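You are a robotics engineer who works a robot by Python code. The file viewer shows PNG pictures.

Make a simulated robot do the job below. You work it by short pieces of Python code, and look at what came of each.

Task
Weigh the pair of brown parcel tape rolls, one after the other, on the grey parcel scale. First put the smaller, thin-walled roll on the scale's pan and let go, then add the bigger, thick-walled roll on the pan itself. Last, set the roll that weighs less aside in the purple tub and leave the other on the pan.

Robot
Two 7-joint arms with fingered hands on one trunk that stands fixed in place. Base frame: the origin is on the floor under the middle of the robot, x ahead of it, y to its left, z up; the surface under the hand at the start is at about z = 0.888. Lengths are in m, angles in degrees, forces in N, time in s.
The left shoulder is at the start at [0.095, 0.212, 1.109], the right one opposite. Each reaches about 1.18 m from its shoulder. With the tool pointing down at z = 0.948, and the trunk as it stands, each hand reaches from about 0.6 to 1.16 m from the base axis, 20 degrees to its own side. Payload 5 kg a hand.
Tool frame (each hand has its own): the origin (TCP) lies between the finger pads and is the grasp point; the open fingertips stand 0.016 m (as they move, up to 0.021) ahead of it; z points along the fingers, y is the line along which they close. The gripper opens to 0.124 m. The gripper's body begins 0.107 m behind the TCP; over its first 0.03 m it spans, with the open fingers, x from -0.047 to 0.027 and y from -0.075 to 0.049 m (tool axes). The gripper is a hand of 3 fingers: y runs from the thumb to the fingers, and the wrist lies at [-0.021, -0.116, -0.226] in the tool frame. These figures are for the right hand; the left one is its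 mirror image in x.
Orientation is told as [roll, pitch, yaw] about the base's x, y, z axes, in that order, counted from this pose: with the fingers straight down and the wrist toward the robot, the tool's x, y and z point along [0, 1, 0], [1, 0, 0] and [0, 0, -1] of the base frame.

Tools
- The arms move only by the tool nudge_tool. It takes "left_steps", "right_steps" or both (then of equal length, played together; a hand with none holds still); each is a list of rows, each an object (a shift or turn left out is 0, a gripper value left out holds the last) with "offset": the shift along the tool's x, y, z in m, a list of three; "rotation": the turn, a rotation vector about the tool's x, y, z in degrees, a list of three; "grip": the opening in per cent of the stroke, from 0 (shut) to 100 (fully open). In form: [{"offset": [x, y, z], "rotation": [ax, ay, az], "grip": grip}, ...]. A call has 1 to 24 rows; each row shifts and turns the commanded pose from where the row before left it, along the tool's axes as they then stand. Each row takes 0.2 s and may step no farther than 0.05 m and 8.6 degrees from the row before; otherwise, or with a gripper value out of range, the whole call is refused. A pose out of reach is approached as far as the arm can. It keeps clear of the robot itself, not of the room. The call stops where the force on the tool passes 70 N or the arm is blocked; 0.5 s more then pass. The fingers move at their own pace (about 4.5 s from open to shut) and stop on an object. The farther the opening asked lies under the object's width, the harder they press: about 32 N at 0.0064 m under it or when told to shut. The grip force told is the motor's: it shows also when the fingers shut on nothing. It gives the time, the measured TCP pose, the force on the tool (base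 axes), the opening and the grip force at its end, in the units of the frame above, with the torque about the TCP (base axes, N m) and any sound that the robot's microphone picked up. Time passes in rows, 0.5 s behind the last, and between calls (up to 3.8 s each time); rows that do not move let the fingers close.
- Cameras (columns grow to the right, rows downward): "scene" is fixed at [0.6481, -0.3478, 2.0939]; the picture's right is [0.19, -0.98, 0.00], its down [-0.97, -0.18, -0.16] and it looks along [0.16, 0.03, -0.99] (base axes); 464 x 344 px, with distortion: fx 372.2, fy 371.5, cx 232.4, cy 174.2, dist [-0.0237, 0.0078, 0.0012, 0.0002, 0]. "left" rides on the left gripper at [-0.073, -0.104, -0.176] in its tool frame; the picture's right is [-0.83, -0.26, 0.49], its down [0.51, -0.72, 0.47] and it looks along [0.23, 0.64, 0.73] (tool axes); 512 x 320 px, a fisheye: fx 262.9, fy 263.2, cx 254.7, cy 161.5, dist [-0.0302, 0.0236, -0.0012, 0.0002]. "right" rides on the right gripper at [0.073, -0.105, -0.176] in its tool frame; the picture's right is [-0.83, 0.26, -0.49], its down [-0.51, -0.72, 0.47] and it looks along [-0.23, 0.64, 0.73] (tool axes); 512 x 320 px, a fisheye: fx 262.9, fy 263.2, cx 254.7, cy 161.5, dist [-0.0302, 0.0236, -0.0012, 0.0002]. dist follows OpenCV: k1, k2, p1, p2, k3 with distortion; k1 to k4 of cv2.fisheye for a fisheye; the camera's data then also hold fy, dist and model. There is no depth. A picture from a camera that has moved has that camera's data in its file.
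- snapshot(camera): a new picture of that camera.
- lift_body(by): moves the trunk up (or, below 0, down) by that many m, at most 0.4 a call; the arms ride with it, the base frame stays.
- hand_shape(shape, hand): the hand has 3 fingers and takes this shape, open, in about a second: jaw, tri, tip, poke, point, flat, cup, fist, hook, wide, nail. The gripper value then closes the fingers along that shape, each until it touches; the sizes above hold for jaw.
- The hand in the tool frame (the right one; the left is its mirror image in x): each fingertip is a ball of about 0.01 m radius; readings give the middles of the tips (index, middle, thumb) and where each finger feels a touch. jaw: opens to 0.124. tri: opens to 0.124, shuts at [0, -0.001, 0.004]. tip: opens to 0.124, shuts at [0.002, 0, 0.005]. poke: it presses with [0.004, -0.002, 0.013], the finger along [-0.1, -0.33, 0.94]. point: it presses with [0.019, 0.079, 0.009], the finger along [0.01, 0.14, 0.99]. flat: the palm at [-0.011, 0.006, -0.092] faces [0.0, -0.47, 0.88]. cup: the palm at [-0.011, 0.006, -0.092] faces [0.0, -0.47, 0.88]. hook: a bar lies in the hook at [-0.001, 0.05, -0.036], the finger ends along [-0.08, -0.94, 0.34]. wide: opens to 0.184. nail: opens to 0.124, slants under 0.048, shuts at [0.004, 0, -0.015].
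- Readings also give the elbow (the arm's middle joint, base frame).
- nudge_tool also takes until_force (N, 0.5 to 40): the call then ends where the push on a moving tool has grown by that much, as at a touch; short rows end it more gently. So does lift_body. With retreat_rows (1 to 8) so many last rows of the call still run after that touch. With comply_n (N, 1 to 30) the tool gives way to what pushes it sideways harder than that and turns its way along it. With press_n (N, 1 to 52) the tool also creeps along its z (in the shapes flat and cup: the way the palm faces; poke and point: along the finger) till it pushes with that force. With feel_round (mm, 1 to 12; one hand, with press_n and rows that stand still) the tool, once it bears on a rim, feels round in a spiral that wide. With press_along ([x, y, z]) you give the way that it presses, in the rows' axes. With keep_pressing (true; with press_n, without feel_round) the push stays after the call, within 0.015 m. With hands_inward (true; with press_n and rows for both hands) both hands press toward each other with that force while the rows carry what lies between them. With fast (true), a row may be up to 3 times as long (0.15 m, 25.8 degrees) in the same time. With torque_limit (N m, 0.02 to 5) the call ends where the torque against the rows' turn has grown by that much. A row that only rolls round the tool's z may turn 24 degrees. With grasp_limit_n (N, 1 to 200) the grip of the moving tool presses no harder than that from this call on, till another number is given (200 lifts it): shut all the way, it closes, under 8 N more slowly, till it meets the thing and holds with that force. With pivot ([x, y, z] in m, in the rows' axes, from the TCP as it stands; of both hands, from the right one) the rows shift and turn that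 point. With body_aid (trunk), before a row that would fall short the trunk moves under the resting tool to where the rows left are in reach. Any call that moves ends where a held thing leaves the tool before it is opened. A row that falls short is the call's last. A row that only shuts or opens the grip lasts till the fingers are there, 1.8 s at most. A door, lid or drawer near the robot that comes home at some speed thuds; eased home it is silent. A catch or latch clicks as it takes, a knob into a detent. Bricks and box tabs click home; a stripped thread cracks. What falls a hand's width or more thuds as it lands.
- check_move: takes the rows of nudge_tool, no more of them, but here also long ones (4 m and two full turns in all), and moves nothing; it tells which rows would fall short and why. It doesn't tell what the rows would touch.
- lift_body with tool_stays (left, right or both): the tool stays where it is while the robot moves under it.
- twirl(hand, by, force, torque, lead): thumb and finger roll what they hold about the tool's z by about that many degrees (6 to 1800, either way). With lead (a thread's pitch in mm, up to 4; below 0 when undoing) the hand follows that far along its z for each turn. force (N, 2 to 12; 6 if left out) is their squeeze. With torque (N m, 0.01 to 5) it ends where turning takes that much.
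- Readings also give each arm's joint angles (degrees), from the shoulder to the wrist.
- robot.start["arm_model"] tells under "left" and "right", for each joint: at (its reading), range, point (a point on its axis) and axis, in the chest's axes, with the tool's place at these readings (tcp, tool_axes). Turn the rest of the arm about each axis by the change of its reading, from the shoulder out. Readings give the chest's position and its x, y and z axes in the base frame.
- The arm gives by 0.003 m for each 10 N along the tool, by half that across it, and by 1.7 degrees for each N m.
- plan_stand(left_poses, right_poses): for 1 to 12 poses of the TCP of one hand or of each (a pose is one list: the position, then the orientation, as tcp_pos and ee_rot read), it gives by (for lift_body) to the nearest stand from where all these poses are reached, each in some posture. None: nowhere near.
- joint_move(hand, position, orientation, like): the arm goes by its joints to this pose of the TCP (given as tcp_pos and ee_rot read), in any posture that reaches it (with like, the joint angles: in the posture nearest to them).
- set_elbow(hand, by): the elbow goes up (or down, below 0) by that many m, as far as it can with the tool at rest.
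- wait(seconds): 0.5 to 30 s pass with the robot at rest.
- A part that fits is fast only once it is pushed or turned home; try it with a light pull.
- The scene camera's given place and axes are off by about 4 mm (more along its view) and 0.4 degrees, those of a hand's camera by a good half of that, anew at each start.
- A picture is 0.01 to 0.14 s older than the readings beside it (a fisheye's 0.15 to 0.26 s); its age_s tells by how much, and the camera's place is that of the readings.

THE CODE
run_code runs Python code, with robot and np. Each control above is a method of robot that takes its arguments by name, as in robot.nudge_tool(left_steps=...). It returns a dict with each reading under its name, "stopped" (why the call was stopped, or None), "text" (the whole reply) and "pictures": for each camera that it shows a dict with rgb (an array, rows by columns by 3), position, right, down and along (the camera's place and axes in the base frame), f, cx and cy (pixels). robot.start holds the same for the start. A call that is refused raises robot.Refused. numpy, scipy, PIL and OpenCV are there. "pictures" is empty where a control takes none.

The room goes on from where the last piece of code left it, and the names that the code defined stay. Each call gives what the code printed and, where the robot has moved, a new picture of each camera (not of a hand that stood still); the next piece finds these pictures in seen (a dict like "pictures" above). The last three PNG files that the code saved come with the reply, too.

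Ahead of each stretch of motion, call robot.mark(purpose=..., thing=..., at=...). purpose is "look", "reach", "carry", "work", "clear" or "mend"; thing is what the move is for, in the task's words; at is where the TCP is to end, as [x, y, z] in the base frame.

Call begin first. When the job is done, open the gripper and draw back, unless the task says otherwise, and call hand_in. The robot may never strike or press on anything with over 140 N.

Request:
begin()

```text
The code runs in /workdir/runs/start0.
time: 0.0
left_tcp_pos: [0.7641, 0.0272, 1.2416]
left_ee_rot: [0.0, 0.0, -0.1]
left_wrist_force: [-0.5, 0.2, -0.4]
left_torque: [0.01, 0.0, 0.0]
left_opening: 0.1239
left_gripper_force: 0.2
left_shape: jaw
left_fingertips: [[-0.0086, 0.0708, 0.0035], [0.0161, 0.0707, 0.0048], [-0.0001, -0.0719, 0.0026]]
left_joint angles: [130.5, 21.9, -50.5, 94.1, 59.8, -115.2, 55.0]
left_elbow: [0.5448, 0.3652, 1.1725]
right_tcp_pos: [0.6087, -0.5672, 1.2971]
right_ee_rot: [0.0, 0.0, 0.0]
right_wrist_force: [-0.6, -0.7, 0.5]
right_torque: [0.0, -0.01, -0.02]
right_opening: 0.1236
right_gripper_force: 0.0
right_shape: jaw
right_fingertips: [[0.0089, 0.0713, 0.0039], [-0.016, 0.0727, 0.0049], [0.0007, -0.0726, 0.0023]]
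right_joint angles: [39.6, 112.1, 26.1, 92.8, 108.3, -81.2, 12.4]
right_elbow: [0.1096, -0.6464, 1.3041]
trunk travel left (down, up): [-0.298, 0.265]
chest position: [0.0782, 0.0005, 1.1211]
chest axes: [[0.8186, -0.0002, -0.5743], [0.0002, 1.0, 0.0], [0.5743, -0.0001, 0.8186]]
at 0 s; pictures: scene, right, left
```

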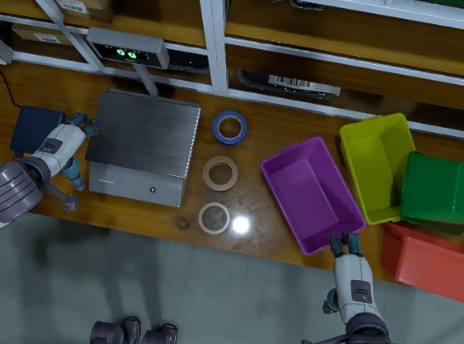

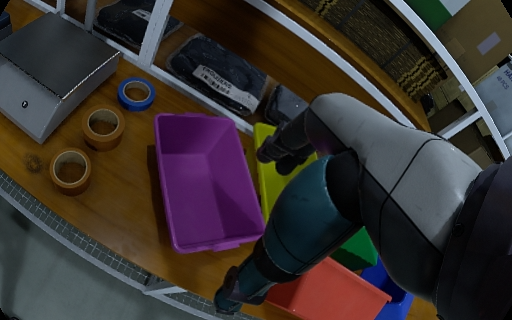

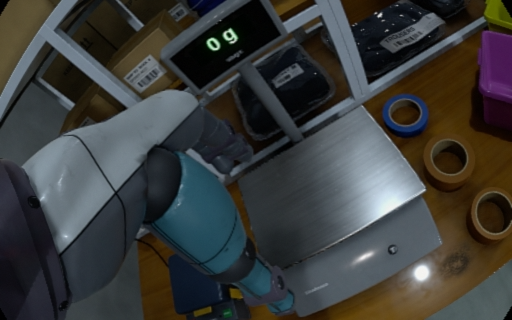

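```python
import cv2, pprint
from PIL import Image
S=robot.start
print(S.keys())
for k,p in S['pictures'].items():
    print(k,{a:b for a,b in p.items() if a!='rgb'})
def up(img,name,box=None,s=4):
    im=Image.fromarray(img.astype('uint8'))
    if box: im=im.crop(box)
    im=im.resize((int(im.width*s),int(im.height*s)),Image.BICUBIC); im.save(name)
P0=S['pictures']
up(P0['scene']['rgb'],'a.png',None,3)
up(P0['right']['rgb'],'b.png',(0,0,290,260),4)
up(P0['left']['rgb'],'c.png',(150,0,512,320),3.5)
pprint.pprint(S['arm_model'])
```

```text
dict_keys(['stopped', 'text', 'time', 'left_tcp_pos', 'left_ee_rot', 'left_wrist_force', 'left_torque', 'left_opening', 'left_gripper_force', 'left_shape', 'left_fingertips', 'left_joint angles', 'left_elbow', 'right_tcp_pos', 'right_ee_rot', 'right_wrist_force', 'right_torque', 'right_opening', 'right_gripper_force', 'right_shape', 'right_fingertips', 'right_joint angles', 'right_elbow', 'trunk travel left (down, up)', 'chest position', 'chest axes', 'pictures', 'arm_model'])
scene {'position': array([ 0.6481, -0.3478,  2.0939]), 'right': array([ 0.1861, -0.9825,  0.    ]), 'down': array([-0.9699, -0.1837, -0.16  ]), 'along': array([ 0.1572,  0.0298, -0.9871]), 'f': 372.2, 'cx': 232.4, 'cy': 174.2, 'fy': 371.5, 'dist': array([-0.0237,  0.0078,  0.0012,  0.0002,  0.    ]), 'model': 'radial', 'age_s': 0.046}
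right {'position': array([ 0.5034, -0.4946,  1.4725]), 'right': array([ 0.2598, -0.8301,  0.4934]), 'down': array([-0.7213, -0.5065, -0.4724]), 'along': array([ 0.642 , -0.2332, -0.7304]), 'f': 262.9, 'cx': 254.7, 'cy': 161.5, 'fy': 263.2, 'dist': array([-0.0302,  0.0236, -0.0012,  0.0002]), 'model': 'fisheye', 'age_s': 0.191}
left {'position': array([ 0.6601, -0.046 ,  1.417 ]), 'right': array([-0.2615, -0.8308, -0.4913]), 'down': array([-0.7215,  0.5064, -0.4723]), 'along': array([ 0.6412,  0.231 , -0.7318]), 'f': 262.9, 'cx': 254.7, 'cy': 161.5, 'fy': 263.2, 'dist': array([-0.0302,  0.0236, -0.0012,  0.0002]), 'model': 'fisheye', 'age_s': 0.18}
{'left': {'at': [130.54, 21.92, -50.55, 94.13, 59.8, -115.17, 55.03],
          'axis': [[0.0, -1.0, 0.0],
                   [-0.65, 0.0, 0.76],
                   [-0.705, -0.3733, -0.603],
                   [0.6821, -0.5895, -0.4326],
                   [0.2442, 0.7413, -0.6251],
                   [-0.2526, -0.5737, -0.7791],
                   [-0.9512, -0.0001, 0.3085]],
          'point': [[0.02, 0.1279, 0.0],
                    [0.02, 0.2117, 0.0],
                    [0.1212, 0.2653, 0.0865],
                    [0.3503, 0.3646, 0.3125],
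                    [0.3405, 0.2713, 0.4242],
                    [0.2672, 0.0487, 0.6119],
                    [0.3195, 0.0487, 0.5949]],
          'range': [[-66.0, 170.0],
                    [-23.0, 147.0],
                    [-147.0, 147.0],
                    [2.0, 144.0],
                    [-164.0, 164.0],
                    [-115.0, 115.0],
                    [-172.0, 172.0]],
          'slides': [False, False, False, False, False, False, False],
          'tcp': [0.4915, 0.0274, 0.4937],
          'tool_axes': [[-0.0004, 1.0, -0.0007],
                        [0.8188, 0.0007, 0.574],
                        [0.574, -0.0003, -0.8188]]},
 'right': {'at': [39.56, 112.1, 26.14, 92.83, 108.28, -81.16, 12.36],
           'axis': [[0.0, -1.0, 0.0],
                    [-0.771, 0.0, -0.6369],
                    [-0.2396, -0.9265, 0.2901],
                    [-0.8694, 0.3378, 0.3607],
                    [0.4434, 0.2113, 0.871],
                    [0.0657, -0.9769, 0.2035],
                    [0.9514, -0.0002, -0.3079]],
           'point': [[0.02, -0.128, 0.0],
                     [0.02, -0.2117, 0.0],
                     [-0.0144, -0.3447, 0.0416],
                     [-0.0791, -0.649, 0.1706],
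                     [-0.0243, -0.6521, 0.3057],
                     [0.1089, -0.5887, 0.5672],
                     [0.1612, -0.5887, 0.5503]],
           'range': [[-66.0, 170.0],
                     [-23.0, 147.0],
                     [-147.0, 147.0],
                     [2.0, 144.0],
                     [-164.0, 164.0],
                     [-115.0, 115.0],
                     [-172.0, 172.0]],
           'slides': [False, False, False, False, False, False, False],
           'tcp': [0.3332, -0.5674, 0.4492],
           'tool_axes': [[0.0002, 1.0, 0.0001],
                         [0.8185, -0.0002, 0.5745],
                         [0.5745, 0.0, -0.8185]]}}
at 0 s; pictures: a.png, b.png, c.png
```

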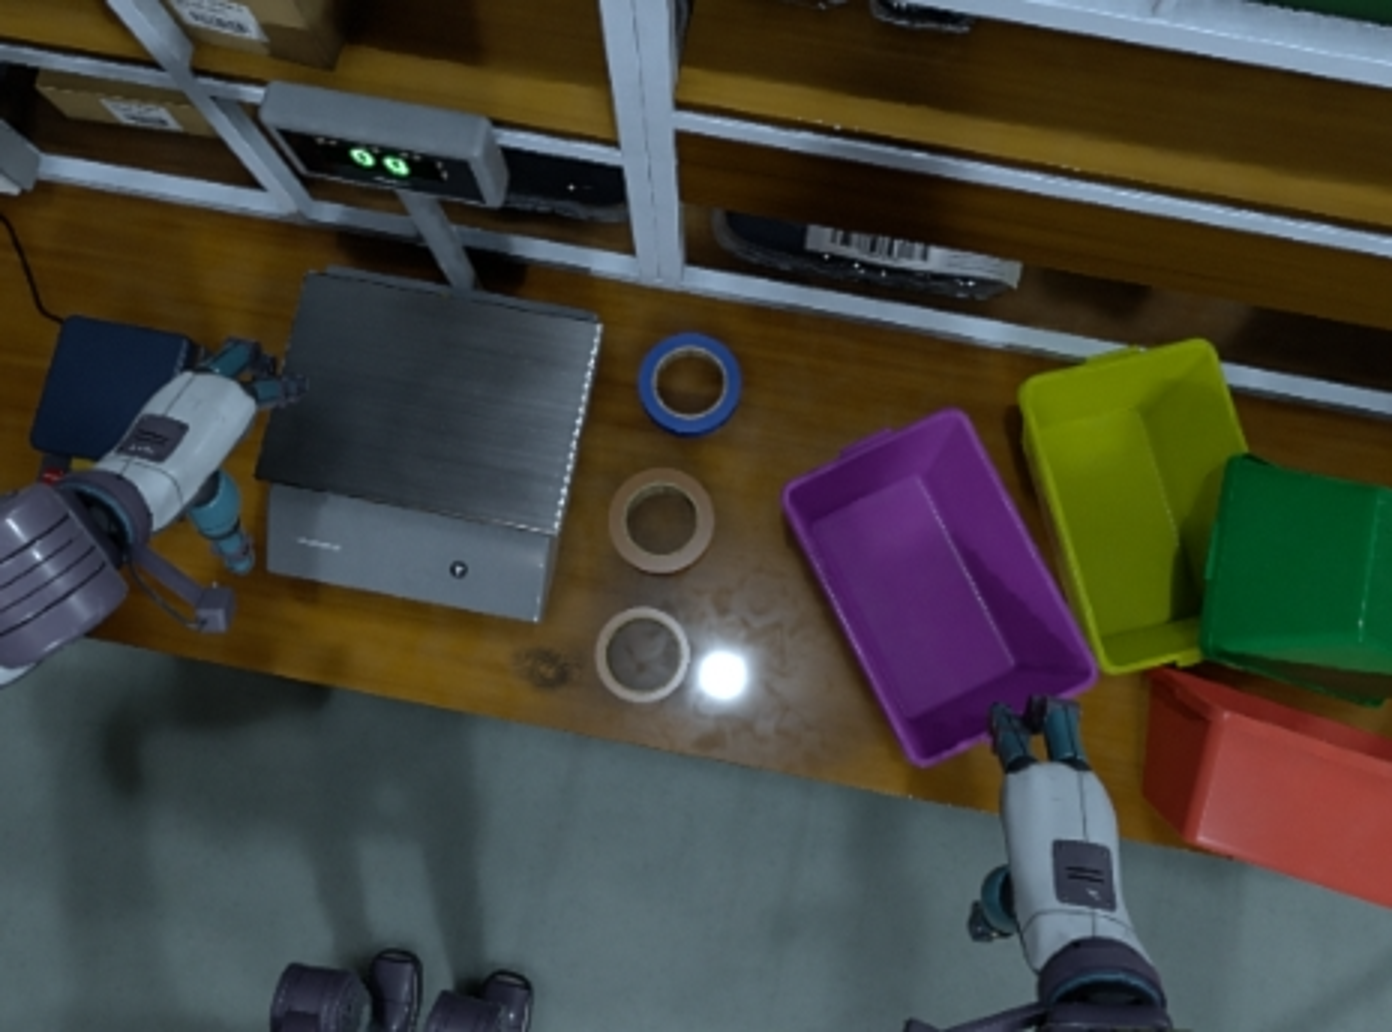

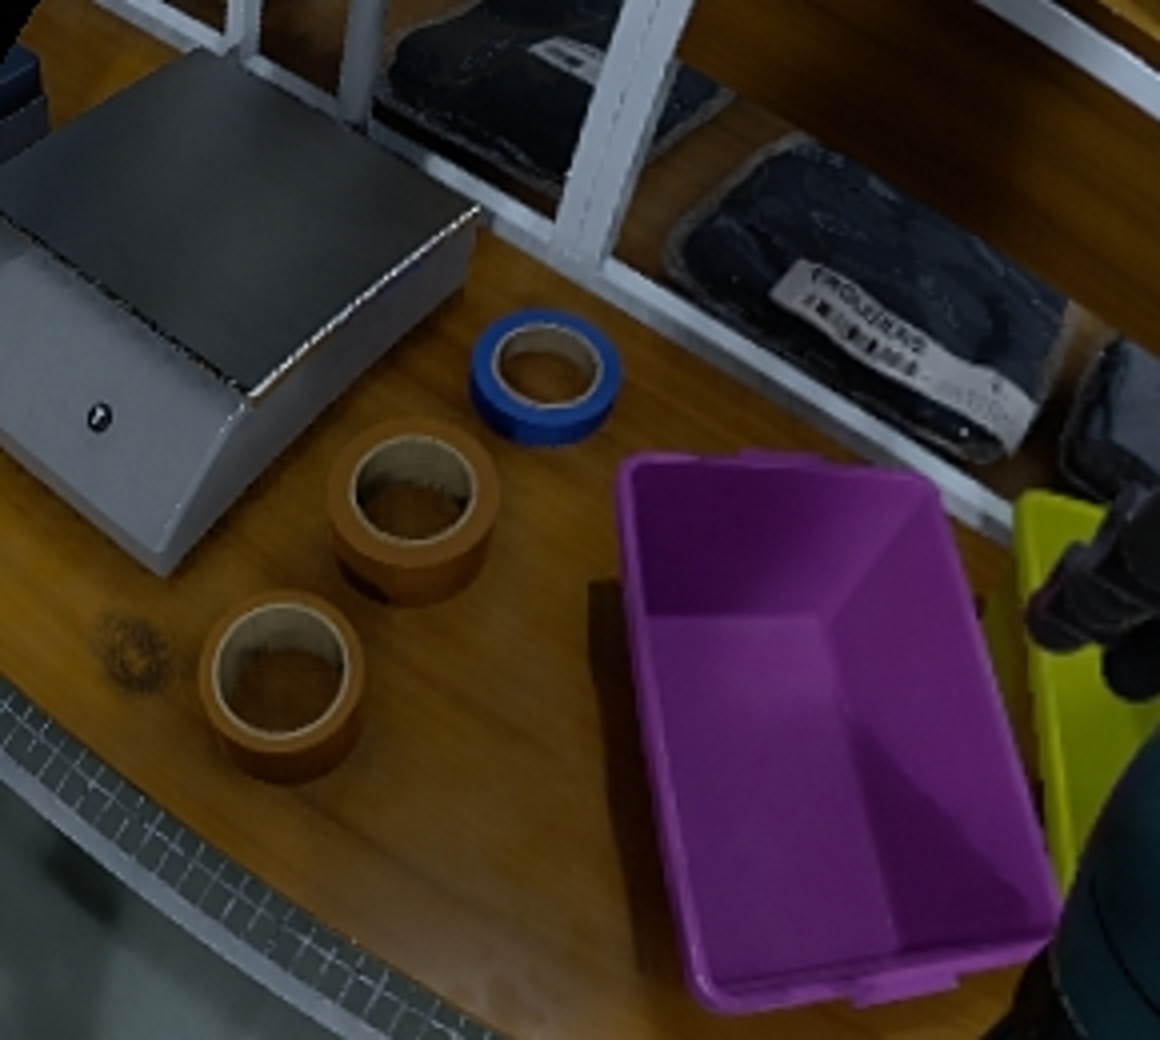

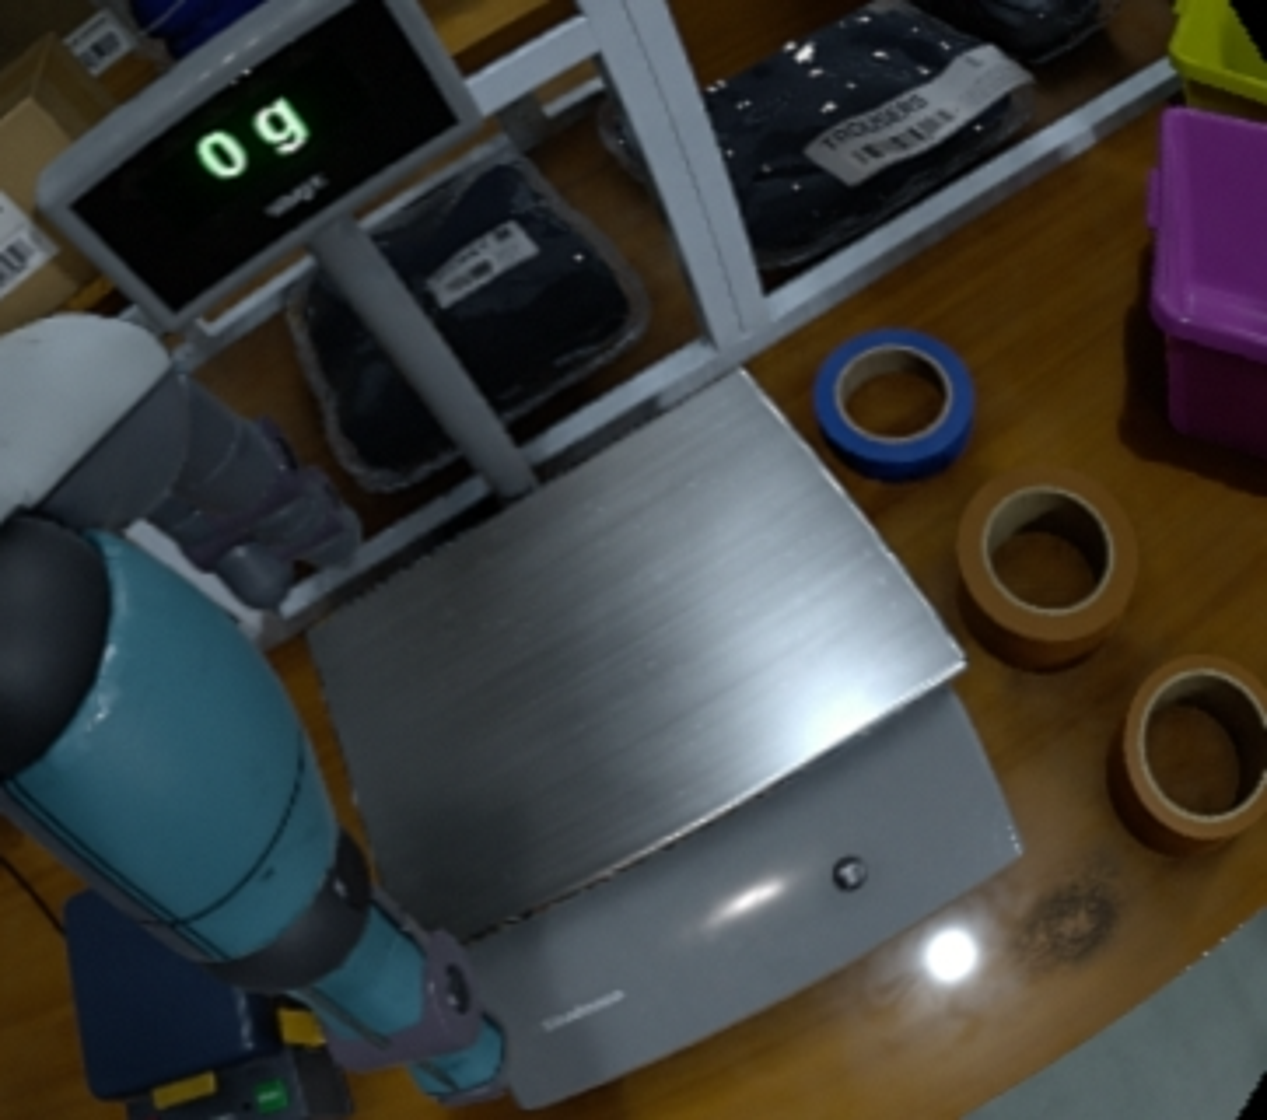

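```python
def Kof(p): return np.array([[p['f'],0,p['cx']],[0,p['fy'],p['cy']],[0,0,1.]])
def Rof(p): return np.array([p['right'],p['down'],p['along']]).T
def ray(p,uv):
    uv=np.array(uv,float).reshape(-1,1,2)
    if p['model']=='fisheye': n=cv2.fisheye.undistortPoints(uv,Kof(p),np.array(p['dist'],float))
    else: n=cv2.undistortPoints(uv,Kof(p),np.array(p['dist'],float))
    n=n.reshape(-1,2); d=np.c_[n,np.ones(len(n))]@Rof(p).T
    d/=np.linalg.norm(d,axis=1)[:,None]
    return d if len(d)>1 else d[0]
def proj(p,X):
    X=np.array(X,float).reshape(-1,3); c=(X-p['position'])@Rof(p)
    if p['model']=='fisheye':
        r=np.hypot(c[:,0],c[:,1]); th=np.arctan2(r,c[:,2]); k=p['dist']
        td=th*(1+k[0]*th**2+k[1]*th**4+k[2]*th**6+k[3]*th**8)
        u=np.c_[p['f']*td*c[:,0]/r+p['cx'],p['fy']*td*c[:,1]/r+p['cy']]
    else:
        u=cv2.projectPoints(c,np.zeros(3),np.zeros(3),Kof(p),np.array(p['dist'],float))[0].reshape(-1,2)
    return u
def onz(p,uv,z):
    d=ray(p,uv); return p['position']+d*(z-p['position'][2])/d[2]
def tri(obs):
    A=np.zeros((3,3));b=np.zeros(3)
    for p,uv in obs:
        d=ray(p,uv);M=np.eye(3)-np.outer(d,d);A+=M;b+=M@p['position']
    X=np.linalg.solve(A,b)
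    return X.round(4),[np.round(proj(p,X)[0]-uv,1).tolist() for p,uv in obs]
sc,rc,lc=P0['scene'],P0['right'],P0['left']
a=lambda x,y:(sc,np.array([x/3-.5,y/3-.5]))
b=lambda x,y:(rc,np.array([x/4-.5,y/4-.5]))
c=lambda x,y:(lc,np.array([x/3.5-.5+150,y/3.5-.5]))
print('thin',tri([a(643,654),b(282,670),c(1207,745)]))
print('thick',tri([a(662,520),b(413,490),c(1048,549)]))
print('blue',tri([a(690,381),b(547,366),c(893,392)]))
print('pan FR',tri([a(556,533),b(252,396),c(963,661)]))
print('pan BR',tri([a(600,322),b(479,208),c(742,368)]))
print('pan BL',tri([a(307,273),b(198,48),c(308,628)]))
print('body FR',tri([a(540,620),b(161,560),c(1020,850)]))
print('button',tri([a(458,569),b(99,416),c(849,873)]))
print('knot',tri([a(545,667),b(135,655),c(1072,920)]))
print('tub rim BL',tri([a(783,490),b(620,460),c(1158,325)]))
print('tub rim BR',tri([a(958,408),b(932,472),c(1168,110)]))
print('tub rim FL',tri([a(918,768),b(705,1010)]))
print('tub rim FR',tri([a(1100,682),b(1062,935)]))
print('tub floor BR',tri([a(918,474),b(825,615)]))
print('tub floor FR',tri([a(1015,665),b(897,950)]))
print('disp 0',tri([a(362,158),c(222,155)]))
print('disp low right',tri([a(497,207),c(480,125)]))
```

```text
thin (array([ 0.6879, -0.2804,  0.9347]), [[-0.4, 0.1], [0.2, 0.3], [0.1, -0.5]])
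thick (array([ 0.8304, -0.2722,  0.9349]), [[-0.5, -0.3], [0.4, 0.2], [0.5, 0.1]])
blue (array([ 0.9912, -0.272 ,  0.9124]), [[-0.3, -0.2], [0.4, -0.2], [0.4, 0.4]])
pan FR (array([ 0.7892, -0.1738,  0.9892]), [[-0.6, -0.3], [0.2, 0.3], [0.7, -0.1]])
pan BR (array([ 1.0131, -0.1748,  0.9905]), [[-0.0, 0.0], [0.2, -0.2], [0.1, 0.3]])
pan BL (array([1.0084, 0.1358, 0.9962]), [[-0.3, -0.3], [0.2, -0.4], [1.0, 0.7]])
body FR (array([ 0.7036, -0.1652,  0.9193]), [[-0.7, -0.2], [0.4, 0.3], [0.6, -0.2]])
button (array([ 0.7379, -0.0771,  0.9535]), [[-0.5, -0.2], [0.0, 0.3], [0.5, -0.4]])
knot (array([ 0.6561, -0.1777,  0.891 ]), [[-0.4, 0.1], [0.4, 0.0], [0.2, -0.0]])
tub rim BL (array([ 0.8685, -0.3872,  1.0142]), [[-1.1, -0.0], [0.5, 1.1], [-0.1, -1.2]])
tub rim BR (array([ 0.9819, -0.5445,  1.0241]), [[-0.4, -0.4], [-0.1, 0.6], [0.2, -0.4]])
tub rim FL (array([ 0.6281, -0.5615,  1.0138]), [[-0.6, 0.0], [0.8, 0.2]])
tub rim FR (array([ 0.7405, -0.714 ,  1.0278]), [[-1.2, -0.6], [1.5, 1.0]])
tub floor BR (array([ 0.9367, -0.5367,  0.9035]), [[0.1, -0.0], [-0.2, -0.0]])
tub floor FR (array([ 0.7528, -0.6734,  0.8859]), [[-0.3, -0.1], [0.3, 0.2]])
disp 0 (array([ 1.0193, -0.0037,  1.2719]), [[-0.9, -0.4], [1.5, -0.4]])
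disp low right (array([ 1.0237, -0.1021,  1.2136]), [[-0.7, -0.6], [1.4, -0.0]])
at 0 s; pictures: none, as the robot has not moved
```

```python
def circ(cx,cy,z,r,n=72):
    t=np.linspace(0,2*np.pi,n,endpoint=False); return np.c_[cx+r*np.cos(t),cy+r*np.sin(t),np.full(n,z)]
def overlay(p,sets,name,box,s=8,gain=1.5):
    im=Image.fromarray(np.clip(p['rgb'].astype(float)*gain,0,255).astype('uint8')).crop(box)
    im=np.array(im.resize((int(im.width*s),int(im.height*s)),Image.BICUBIC))
    for X in sets:
        for u in proj(p,X):
            q=((u+.5-np.array(box[:2]))*s)
            cv2.circle(im,(int(round(q[0])),int(round(q[1]))),1,(0,255,0),-1)
    Image.fromarray(im).save(name)
thin=np.array([0.6879,-0.2804]);thick=np.array([0.8304,-0.2722])
sets=[circ(*thin,.935,.0485),circ(*thin,.935,.038),circ(*thin,.888,.0485,36),circ(*thick,.935,.055),circ(*thick,.935,.038),circ(*thick,.888,.055,36)]
overlay(sc,sets,'a.png',(175,145,265,245),10)
overlay(rc,sets,'b.png',(35,95,140,205),9)
overlay(lc,sets,'c.png',(405,125,512,255),8)
```

```text
at 0 s; pictures: a.png, b.png, c.png
```

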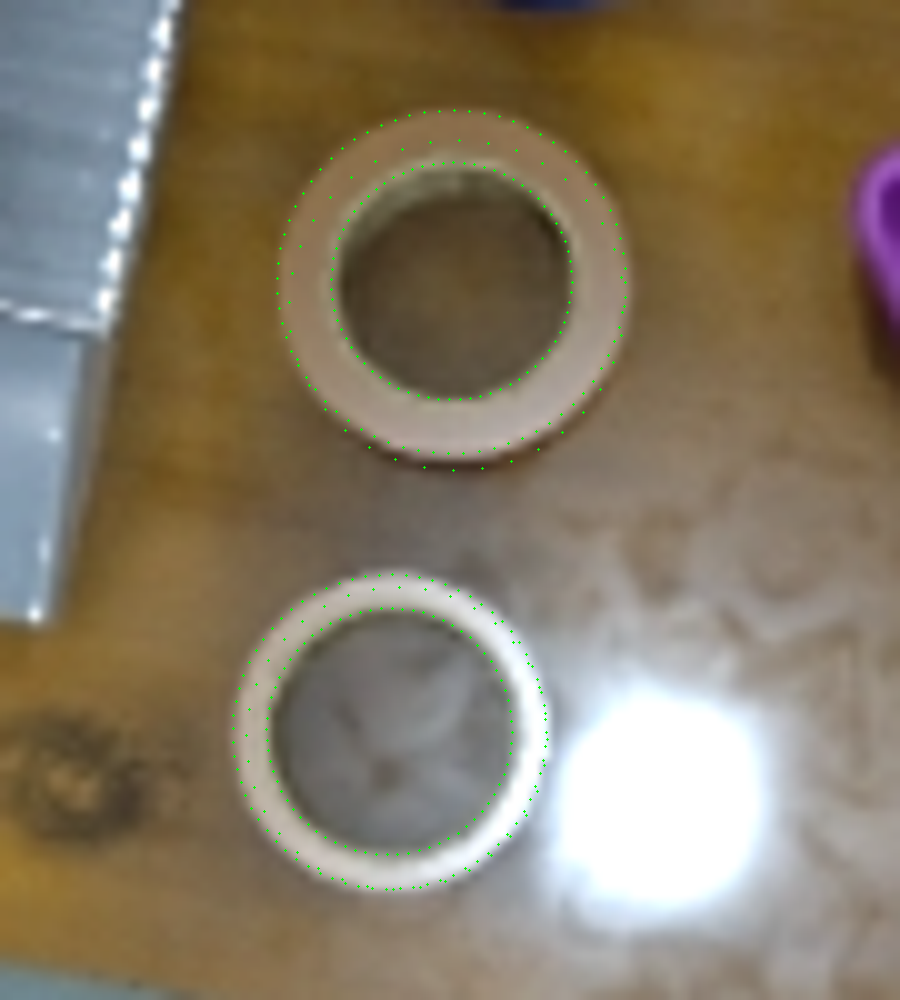

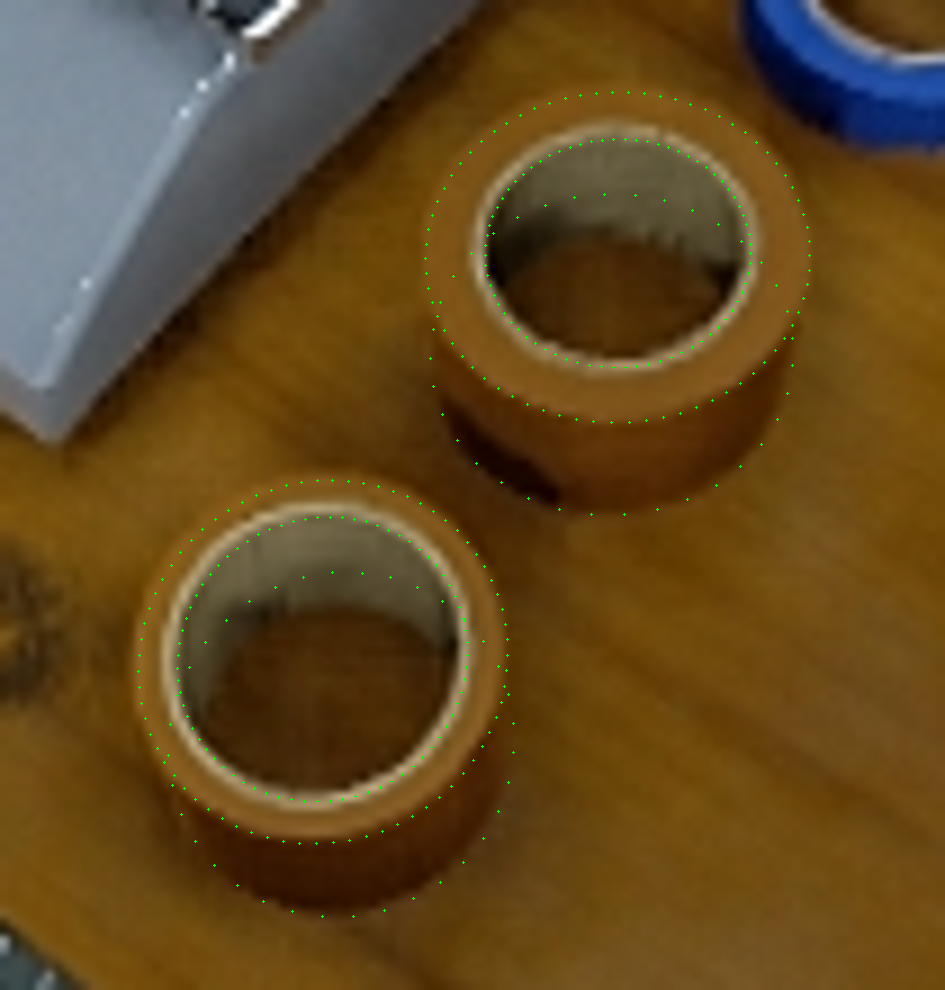

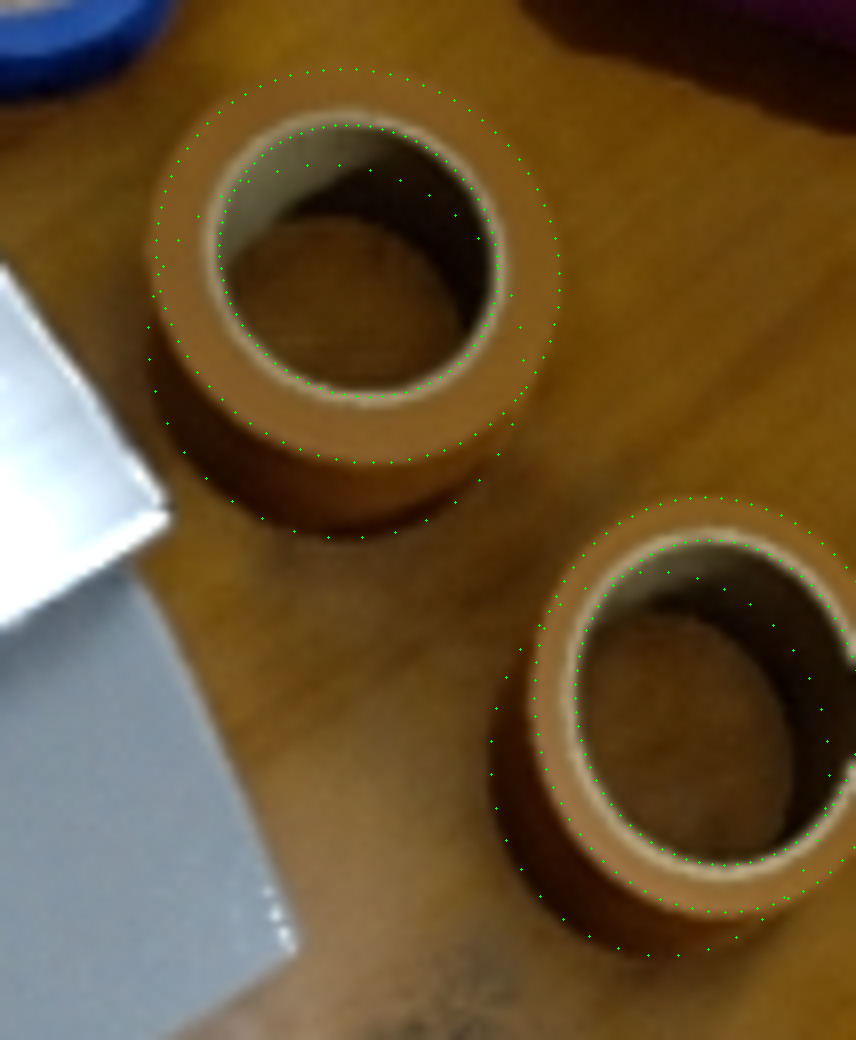

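```python
from scipy.spatial.transform import Rotation as Rot, Slerp
from scipy.interpolate import BSpline
R0=np.array([[0,1,0],[1,0,0],[0,0,-1.]]).T
def Rm(rpy): return Rot.from_euler('xyz',rpy,degrees=True).as_matrix()@R0
last=S
def pose(h): return np.array(last[h+'_tcp_pos'],float),Rm(last[h+'_ee_rot'])
def curve(pts,n=400):
    pts=np.array(pts,float);k=min(2,len(pts)-1);m=len(pts)
    t=np.r_[[0]*k,np.linspace(0,1,m-k+1),[1]*k]
    return BSpline(t,pts,k)(np.linspace(0,1,n))
def plan(h,via,rpy,step=0.035,n=None,grip=None,ease=True,start=None):
    p0,Ra=start if start else pose(h);Rb=Rm(rpy)
    C=curve([p0]+list(via));s=np.r_[0,np.cumsum(np.linalg.norm(np.diff(C,axis=0),axis=1))]
    ang=np.degrees(Rot.from_matrix(Ra.T@Rb).magnitude())
    if n is None: n=int(min(24,max(2,np.ceil(s[-1]/step)+(2 if ease else 0),np.ceil(ang/6))))
    w=np.ones(n)
    if ease and n>=5: w[0]=w[-1]=.35;w[1]=w[-2]=.75
    f=np.cumsum(w)/w.sum()
    Pp=np.c_[[np.interp(f*s[-1],s,C[:,i]) for i in range(3)]].T
    Rs=Slerp([0,1],Rot.from_matrix([Ra,Rb]))(np.clip(f,0,1)).as_matrix()
    rows=[];p,R=p0,Ra
    for q,Rn in zip(Pp,Rs):
        r={'offset':(R.T@(q-p)).tolist(),'rotation':Rot.from_matrix(R.T@Rn).as_rotvec(degrees=True).tolist()}
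        if grip is not None: r['grip']=grip
        rows.append(r);p,R=q,Rn
    return rows,Pp
def show(r,h='right'):
    global last; last=r
    print('stopped',r['stopped'],'t',r['time'])
    for k in r:
        if k.startswith(h) or 'sound' in k or k=='chest position': print(' ',k,r[k])
def camat(h,p,rpy):
    c=dict(P0[h]);Rs=Rm(S[h+'_ee_rot']);T=Rm(rpy)@Rs.T
    c['position']=np.array(p)+T@(P0[h]['position']-np.array(S[h+'_tcp_pos']))
    for k in('right','down','along'): c[k]=T@P0[h][k]
    return c
pts=[[1.02,0.04,1.272],[1.02,-0.07,1.272],[0.9,0.05,1.02],[0.89,-0.095,1.02],[*thick,.93],[*thin,.93]]
for p,y in [([0.74,0.21,1.24],0),([0.74,0.21,1.24],-15),([0.70,0.21,1.24],-15),([0.70,0.21,1.24],-25),([0.68,0.20,1.22],-20),([0.68,0.20,1.20],-10)]:
    print(p,y,proj(camat('left',p,[0,0,y]),pts).round(0).tolist())
YAW=30
print(robot.plan_stand(right_poses=[[*thin,.916,0,0,YAW],[*thick,.916,0,0,YAW],[.885,-.095,1.02,0,0,YAW],[.885,-.095,1.1,0,0,YAW],[.895,.05,1.02,0,0,YAW],[.895,.05,1.1,0,0,YAW],[.81,-.55,.92,0,0,36],[.81,-.55,1.1,0,0,36]]))
rr,Pp=plan('right',[[*thin,1.16],[*thin,0.985]],[0,0,YAW])
ll,_=plan('left',[[0.70,0.21,1.23]],[0,0,-22],n=len(rr))
print(len(rr),Pp.round(3))
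print(robot.check_move(right_steps=rr,left_steps=ll)['text'])
# whole job, coarse
rows=[];st=pose('right')
for q,y in [([*thin,1.0],30),([*thin,.916],30),([*thin,1.05],30),([.885,-.095,1.06],30),([.885,-.095,1.02],30),([.885,-.095,1.09],30),([*thick,1.09],30),([*thick,.916],30),([*thick,1.1],30),([.895,.05,1.1],30),([.895,.05,1.02],30),([.885,-.095,1.1],30),([.81,-.55,1.1],36),([.81,-.55,.92],36),([.78,-.55,1.15],36)]:
    r_,_=plan('right',[q],[0,0,y],n=1,start=st);rows+=r_;st=(np.array(q),Rm([0,0,y]))
l1,_=plan('left',[[0.70,0.21,1.23]],[0,0,-22],n=1)
print(robot.check_move(right_steps=rows,left_steps=l1+[{'offset':[0,0,0]}]*(len(rows)-1))['text'])
print(robot.check_move(right_steps=rows)['text'])
```

```text
[0.74, 0.21, 1.24] 0 [[289.0, -11.0], [346.0, -40.0], [365.0, 135.0], [428.0, 100.0], [497.0, 107.0], [542.0, 152.0]]
[0.74, 0.21, 1.24] -15 [[240.0, 9.0], [289.0, -25.0], [335.0, 135.0], [387.0, 89.0], [451.0, 83.0], [502.0, 111.0]]
[0.7, 0.21, 1.24] -15 [[231.0, 7.0], [276.0, -25.0], [321.0, 124.0], [372.0, 81.0], [438.0, 76.0], [488.0, 101.0]]
[0.7, 0.21, 1.24] -25 [[201.0, 26.0], [241.0, -9.0], [301.0, 131.0], [344.0, 83.0], [406.0, 69.0], [457.0, 85.0]]
[0.68, 0.2, 1.22] -20 [[201.0, 11.0], [244.0, -23.0], [297.0, 121.0], [346.0, 75.0], [413.0, 65.0], [465.0, 86.0]]
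[0.68, 0.2, 1.2] -10 [[225.0, -16.0], [275.0, -48.0], [316.0, 107.0], [373.0, 67.0], [446.0, 67.0], [498.0, 97.0]]
{'stopped': None, 'text': 'by: 0.1', 'by': 0.1, 'pictures': {}}
15 [[ 0.612 -0.557  1.292]
 [ 0.618 -0.534  1.281]
 [ 0.626 -0.505  1.265]
 [ 0.634 -0.476  1.248]
 [ 0.642 -0.448  1.23 ]
 [ 0.649 -0.42   1.211]
 [ 0.657 -0.394  1.19 ]
 [ 0.664 -0.369  1.167]
 [ 0.67  -0.345  1.143]
 [ 0.676 -0.324  1.116]
 [ 0.681 -0.306  1.087]
 [ 0.685 -0.293  1.056]
 [ 0.687 -0.284  1.023]
 [ 0.688 -0.281  0.997]
 [ 0.688 -0.28   0.985]]
every row is in reach
left fingertips at the last pose, as now bent (base frame): [[0.762, 0.175, 1.226], [0.771, 0.198, 1.225], [0.633, 0.237, 1.228]]
right fingertips at the last pose, as now bent (base frame): [[0.745, -0.237, 0.981], [0.759, -0.259, 0.98], [0.626, -0.317, 0.983]]
right hand would fall short: row 10, 11, 12 (row 10: joint 2 at its end (1 is at the shoulder); short by 0.099 m and 0.0 degrees; another posture of the arm reaches the last pose; with body_aid the robot looks for a place from which the rows are in reach)
left fingertips at the last pose, as now bent (base frame): [[0.762, 0.175, 1.226], [0.771, 0.198, 1.225], [0.633, 0.237, 1.228]]
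right fingertips at the last pose, as now bent (base frame): [[0.832, -0.501, 1.145], [0.848, -0.521, 1.144], [0.722, -0.593, 1.147]]
right hand would fall short: row 10, 11, 12 (row 10: joint 2 at its end (1 is at the shoulder); short by 0.099 m and 0.0 degrees; another posture of the arm reaches the last pose; with body_aid the robot looks for a place from which the rows are in reach)
right fingertips at the last pose, as now bent (base frame): [[0.832, -0.501, 1.145], [0.848, -0.521, 1.144], [0.722, -0.593, 1.147]]
at 0 s; pictures: scene
```

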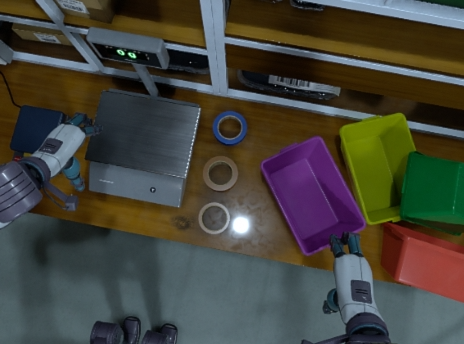

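```python
def chk(h,seq,st=None,other=None):
    rows=[];st=st or pose(h)
    for q,y in seq:
        rp=y if hasattr(y,'__len__') else [0,0,y]
        r_,_=plan(h,[q],rp,n=1,start=st);rows+=r_;st=(np.array(q),Rm(rp))
    kw={h+'_steps':rows}
    if other: kw[('left' if h=='right' else 'right')+'_steps']=other+[{'offset':[0,0,0]}]*(len(rows)-len(other))
    return robot.check_move(**kw)['text'].split('\n')[0]
for y in (0,15,30,45,60):
    for q in ([.895,.05],[.895,.02],[.90,-.02]):
        print(y,q,chk('right',[([*thin,1.0],30),([*thin,.916],30),([*thin,1.05],30),([.885,-.105,1.06],30),([*thick,1.09],30),([*thick,.916],30),([*thick,1.1],30),([*q,1.09],y),([*q,1.02],y)],other=l1)[:170])
for q in [[*thin,.916,0,0,YAW],[*thick,.916,0,0,YAW],[.885,-.095,1.02,0,0,YAW],[.885,-.095,1.1,0,0,YAW],[.895,.05,1.02,0,0,YAW],[.895,.05,1.1,0,0,YAW],[.81,-.55,.92,0,0,36],[.81,-.55,1.1,0,0,36]]:
    print(q,robot.plan_stand(right_poses=[q])['text'])
```

```text
0 [0.895, 0.05] right hand would fall short: row 8, 9 (row 8: joint 2 at its end (1 is at the shoulder); short by 0.114 m and 11.0 degrees; the last pose is in reach with the trunk moved
0 [0.895, 0.02] right hand would fall short: row 8, 9 (row 8: joint 2 at its end (1 is at the shoulder); short by 0.088 m and 9.0 degrees; the last pose is in reach with the trunk moved 
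0 [0.9, -0.02] right hand would fall short: row 8, 9 (row 8: joint 2 at its end (1 is at the shoulder); short by 0.059 m and 6.0 degrees; another posture of the arm reaches the last pos
15 [0.895, 0.05] right hand would fall short: row 8, 9 (row 8: joint 2 at its end (1 is at the shoulder); short by 0.105 m and 4.0 degrees; the last pose is in reach with the trunk moved 
15 [0.895, 0.02] right hand would fall short: row 8, 9 (row 8: joint 2 at its end (1 is at the shoulder); short by 0.079 m and 3.0 degrees; another posture of the arm reaches the last pos
15 [0.9, -0.02] right hand would fall short: row 8, 9 (row 8: joint 2 at its end (1 is at the shoulder); short by 0.045 m and 2.0 degrees; another posture of the arm reaches the last pos
30 [0.895, 0.05] right hand would fall short: row 8, 9 (row 8: joint 2 at its end (1 is at the shoulder); short by 0.099 m and 0.0 degrees; the last pose is in reach with the trunk moved 
30 [0.895, 0.02] right hand would fall short: row 8, 9 (row 8: joint 2 at its end (1 is at the shoulder); short by 0.072 m and 0.0 degrees; another posture of the arm reaches the last pos
30 [0.9, -0.02] right hand would fall short: row 8, 9 (row 8: joint 2 at its end (1 is at the shoulder); short by 0.04 m and 0.0 degrees; another posture of the arm reaches the last pose
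45 [0.895, 0.05] right hand would fall short: row 8, 9 (row 8: joint 2 at its end (1 is at the shoulder); short by 0.098 m and 4.0 degrees; another posture of the arm reaches the last pos
45 [0.895, 0.02] right hand would fall short: row 8, 9 (row 8: joint 2 at its end (1 is at the shoulder); short by 0.072 m and 3.0 degrees; another posture of the arm reaches the last pos
45 [0.9, -0.02] right hand would fall short: row 8, 9 (row 8: joint 2 at its end (1 is at the shoulder); short by 0.042 m and 2.0 degrees; another posture of the arm reaches the last pos
60 [0.895, 0.05] right hand would fall short: row 8, 9 (row 8: joint 2 at its end (1 is at the shoulder); short by 0.103 m and 10.0 degrees; another posture of the arm reaches the last po
60 [0.895, 0.02] right hand would fall short: row 8, 9 (row 8: joint 2 at its end (1 is at the shoulder); short by 0.078 m and 8.0 degrees; another posture of the arm reaches the last pos
60 [0.9, -0.02] right hand would fall short: row 8, 9 (row 8: joint 2 at its end (1 is at the shoulder); short by 0.05 m and 6.0 degrees; another posture of the arm reaches the last pose
[np.float64(0.6879), np.float64(-0.2804), 0.916, 0, 0, 30] by: 0.0
[np.float64(0.8304), np.float64(-0.2722), 0.916, 0, 0, 30] by: 0.0
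[0.885, -0.095, 1.02, 0, 0, 30] by: 0.0
[0.885, -0.095, 1.1, 0, 0, 30] by: 0.0
[0.895, 0.05, 1.02, 0, 0, 30] by: 0.1
[0.895, 0.05, 1.1, 0, 0, 30] by: 0.1
[0.81, -0.55, 0.92, 0, 0, 36] by: 0.0
[0.81, -0.55, 1.1, 0, 0, 36] by: 0.0
at 0 s; pictures: scene
```

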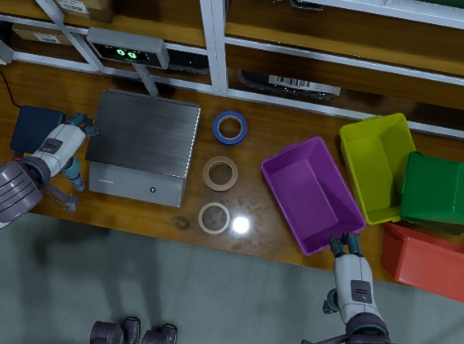

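```python
from scipy.optimize import least_squares
AM=S['arm_model']
def fk(h,q,chest=None):
    m=AM[h];cp,ca=chest or (np.array(last['chest position']),np.array(last['chest axes']).T)
    R=np.eye(3);t=np.zeros(3);pts=[]
    for i in range(7):
        ax=np.array(m['axis'][i]);ax/=np.linalg.norm(ax);pt=np.array(m['point'][i])
        pts.append(cp+ca@(R@pt+t))
        Ri=Rot.from_rotvec(ax*np.radians(q[i]-m['at'][i])).as_matrix()
        t=R@(pt-Ri@pt)+t;R=R@Ri
    return cp+ca@(R@np.array(m['tcp'])+t),ca@R@np.array(m['tool_axes']).T,np.array(pts)
for h in('left','right'):
    p,R,pts=fk(h,S[h+'_joint angles']);print(p.round(3),R.round(2).tolist(),pts.round(3).tolist())
def ik(h,p,rpy,q0):
    lo,hi=np.array(AM[h]['range']).T;Rt=Rm(rpy)
    def f(q):
        a,R,_=fk(h,q);return np.r_[(a-p)*100,Rot.from_matrix(R.T@Rt).as_rotvec()*20,(q-q0)*1e-4]
    r=least_squares(f,np.clip(q0,lo+.01,hi-.01),bounds=(lo,hi),max_nfev=60)
    return r.x,np.linalg.norm(r.fun[:6])
rng=np.random.default_rng(0)
def sols(h,p,rpy,n=14):
    lo,hi=np.array(AM[h]['range']).T;out=[]
    for i in range(n):
        q,e=ik(h,np.array(p),rpy,np.array(S[h+'_joint angles']) if i==0 else rng.uniform(lo,hi))
        if e<.1: out.append((q.round(0).tolist(),fk(h,q)[2][3].round(2).tolist()))
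    return out
for h,p,y in [('right',[*thin,.916],30),('right',[.885,-.1,1.02],30),('right',[.9,-.02,1.02],30),('right',[.895,.04,1.02],60),('left',[*thin,.916],-30),('left',[*thick,.916],-30)]:
    print(h,p,y)
    for s_ in sorted(sols(h,p,[0,0,y])): print('   ',s_)
```

```text
[0.764 0.028 1.243] [[-0.0, 1.0, -0.0], [1.0, 0.0, -0.0], [-0.0, -0.0, -1.0]] [[0.095, 0.128, 1.11], [0.095, 0.212, 1.11], [0.227, 0.266, 1.122], [0.545, 0.365, 1.175], [0.601, 0.272, 1.273], [0.649, 0.049, 1.468], [0.682, 0.049, 1.425]]
[ 0.609 -0.567  1.298] [[0.0, 1.0, -0.0], [1.0, -0.0, 0.0], [0.0, -0.0, -1.0]] [[0.095, -0.128, 1.11], [0.095, -0.211, 1.11], [0.09, -0.344, 1.163], [0.111, -0.649, 1.306], [0.234, -0.652, 1.385], [0.493, -0.589, 1.523], [0.526, -0.589, 1.479]]
right [np.float64(0.6879), np.float64(-0.2804), 0.916] 30
    ([-17.0, 112.0, 49.0, 120.0, -94.0, 44.0, -157.0], [0.27, -0.64, 1.22])
    ([2.0, 124.0, 23.0, 120.0, 94.0, -28.0, 23.0], [0.28, -0.6, 1.33])
    ([3.0, 125.0, 21.0, 120.0, 95.0, -27.0, 23.0], [0.28, -0.59, 1.33])
    ([9.0, 145.0, 4.0, 120.0, -45.0, 7.0, 172.0], [0.3, -0.49, 1.44])
    ([9.0, 145.0, 4.0, 120.0, -45.0, 7.0, 172.0], [0.3, -0.49, 1.44])
    ([71.0, 45.0, -11.0, 120.0, 62.0, -96.0, 7.0], [0.32, -0.55, 0.85])
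    ([86.0, 65.0, -39.0, 120.0, -107.0, 75.0, -164.0], [0.29, -0.63, 0.99])
    ([91.0, 67.0, -45.0, 120.0, -106.0, 72.0, -163.0], [0.28, -0.64, 1.01])
    ([170.0, -23.0, 140.0, 120.0, -78.0, -63.0, -121.0], [0.43, -0.05, 1.41])
right [0.885, -0.1, 1.02] 30
    ([-44.0, 141.0, 90.0, 87.0, 85.0, -62.0, 21.0], [0.48, -0.48, 1.18])
    ([-21.0, 147.0, 55.0, 87.0, 108.0, -42.0, 19.0], [0.45, -0.45, 1.32])
    ([104.0, 25.0, -37.0, 87.0, -126.0, 93.0, -170.0], [0.52, -0.39, 0.98])
    ([111.0, 31.0, -50.0, 88.0, 64.0, -85.0, 15.0], [0.51, -0.44, 1.03])
    ([120.0, 36.0, -66.0, 88.0, 73.0, -76.0, 19.0], [0.5, -0.47, 1.09])
    ([134.0, 39.0, -87.0, 88.0, 84.0, -64.0, 21.0], [0.48, -0.48, 1.17])
right [0.9, -0.02, 1.02] 30
    ([96.0, -6.0, -7.0, 83.0, -164.0, 108.0, 169.0], [0.53, -0.16, 0.91])
    ([98.0, 2.0, -17.0, 83.0, 28.0, -104.0, -2.0], [0.54, -0.22, 0.92])
    ([103.0, 13.0, -33.0, 83.0, 44.0, -97.0, 9.0], [0.54, -0.3, 0.96])
    ([125.0, 29.0, -72.0, 83.0, 73.0, -73.0, 23.0], [0.53, -0.41, 1.12])
    ([129.0, 30.0, -79.0, 83.0, 77.0, -69.0, 24.0], [0.53, -0.42, 1.14])
    ([139.0, 30.0, -96.0, 83.0, -93.0, 59.0, -154.0], [0.51, -0.42, 1.21])
right [0.895, 0.04, 1.02] 60
    ([100.0, -7.0, -9.0, 72.0, -146.0, 107.0, 150.0], [0.54, -0.15, 0.94])
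    ([109.0, 12.0, -39.0, 72.0, -115.0, 91.0, 164.0], [0.56, -0.29, 1.0])
    ([114.0, 17.0, -52.0, 72.0, -104.0, 83.0, 167.0], [0.56, -0.33, 1.05])
    ([140.0, 24.0, -98.0, 72.0, -68.0, 56.0, 165.0], [0.53, -0.37, 1.22])
    ([142.0, 24.0, -101.0, 72.0, 115.0, -54.0, -16.0], [0.53, -0.37, 1.23])
    ([155.0, 18.0, -125.0, 72.0, -39.0, 43.0, 152.0], [0.51, -0.33, 1.32])
left [np.float64(0.6879), np.float64(-0.2804), 0.916] -30
    ([76.0, -23.0, -33.0, 99.0, -0.0, -108.0, 11.0], [0.4, 0.01, 0.8])
    ([85.0, -13.0, -43.0, 99.0, 15.0, -106.0, 26.0], [0.46, 0.08, 0.83])
    ([87.0, -10.0, -46.0, 99.0, 19.0, -105.0, 30.0], [0.48, 0.1, 0.84])
    ([110.0, 4.0, -70.0, 99.0, 46.0, -89.0, 54.0], [0.56, 0.21, 1.0])
    ([134.0, 7.0, -96.0, 99.0, 64.0, -68.0, 69.0], [0.57, 0.24, 1.18])
    ([141.0, 6.0, -103.0, 99.0, -112.0, 61.0, -107.0], [0.56, 0.23, 1.24])
left [np.float64(0.8304), np.float64(-0.2722), 0.916] -30
    ([89.0, -20.0, -27.0, 77.0, 8.0, -95.0, 9.0], [0.47, 0.03, 0.87])
    ([92.0, -14.0, -35.0, 77.0, 17.0, -94.0, 16.0], [0.5, 0.07, 0.89])
    ([100.0, -7.0, -48.0, 77.0, 30.0, -89.0, 26.0], [0.53, 0.13, 0.93])
    ([119.0, 3.0, -77.0, 77.0, 56.0, -73.0, 43.0], [0.57, 0.21, 1.06])
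    ([121.0, 4.0, -80.0, 77.0, 58.0, -71.0, 45.0], [0.57, 0.21, 1.08])
    ([132.0, 4.0, -96.0, 77.0, 71.0, -60.0, 51.0], [0.57, 0.21, 1.17])
    ([134.0, 4.0, -99.0, 77.0, -107.0, 58.0, -129.0], [0.57, 0.21, 1.18])
    ([137.0, 3.0, -103.0, 77.0, -104.0, 55.0, -128.0], [0.57, 0.21, 1.2])
at 0 s; pictures: none, as the robot has not moved
```

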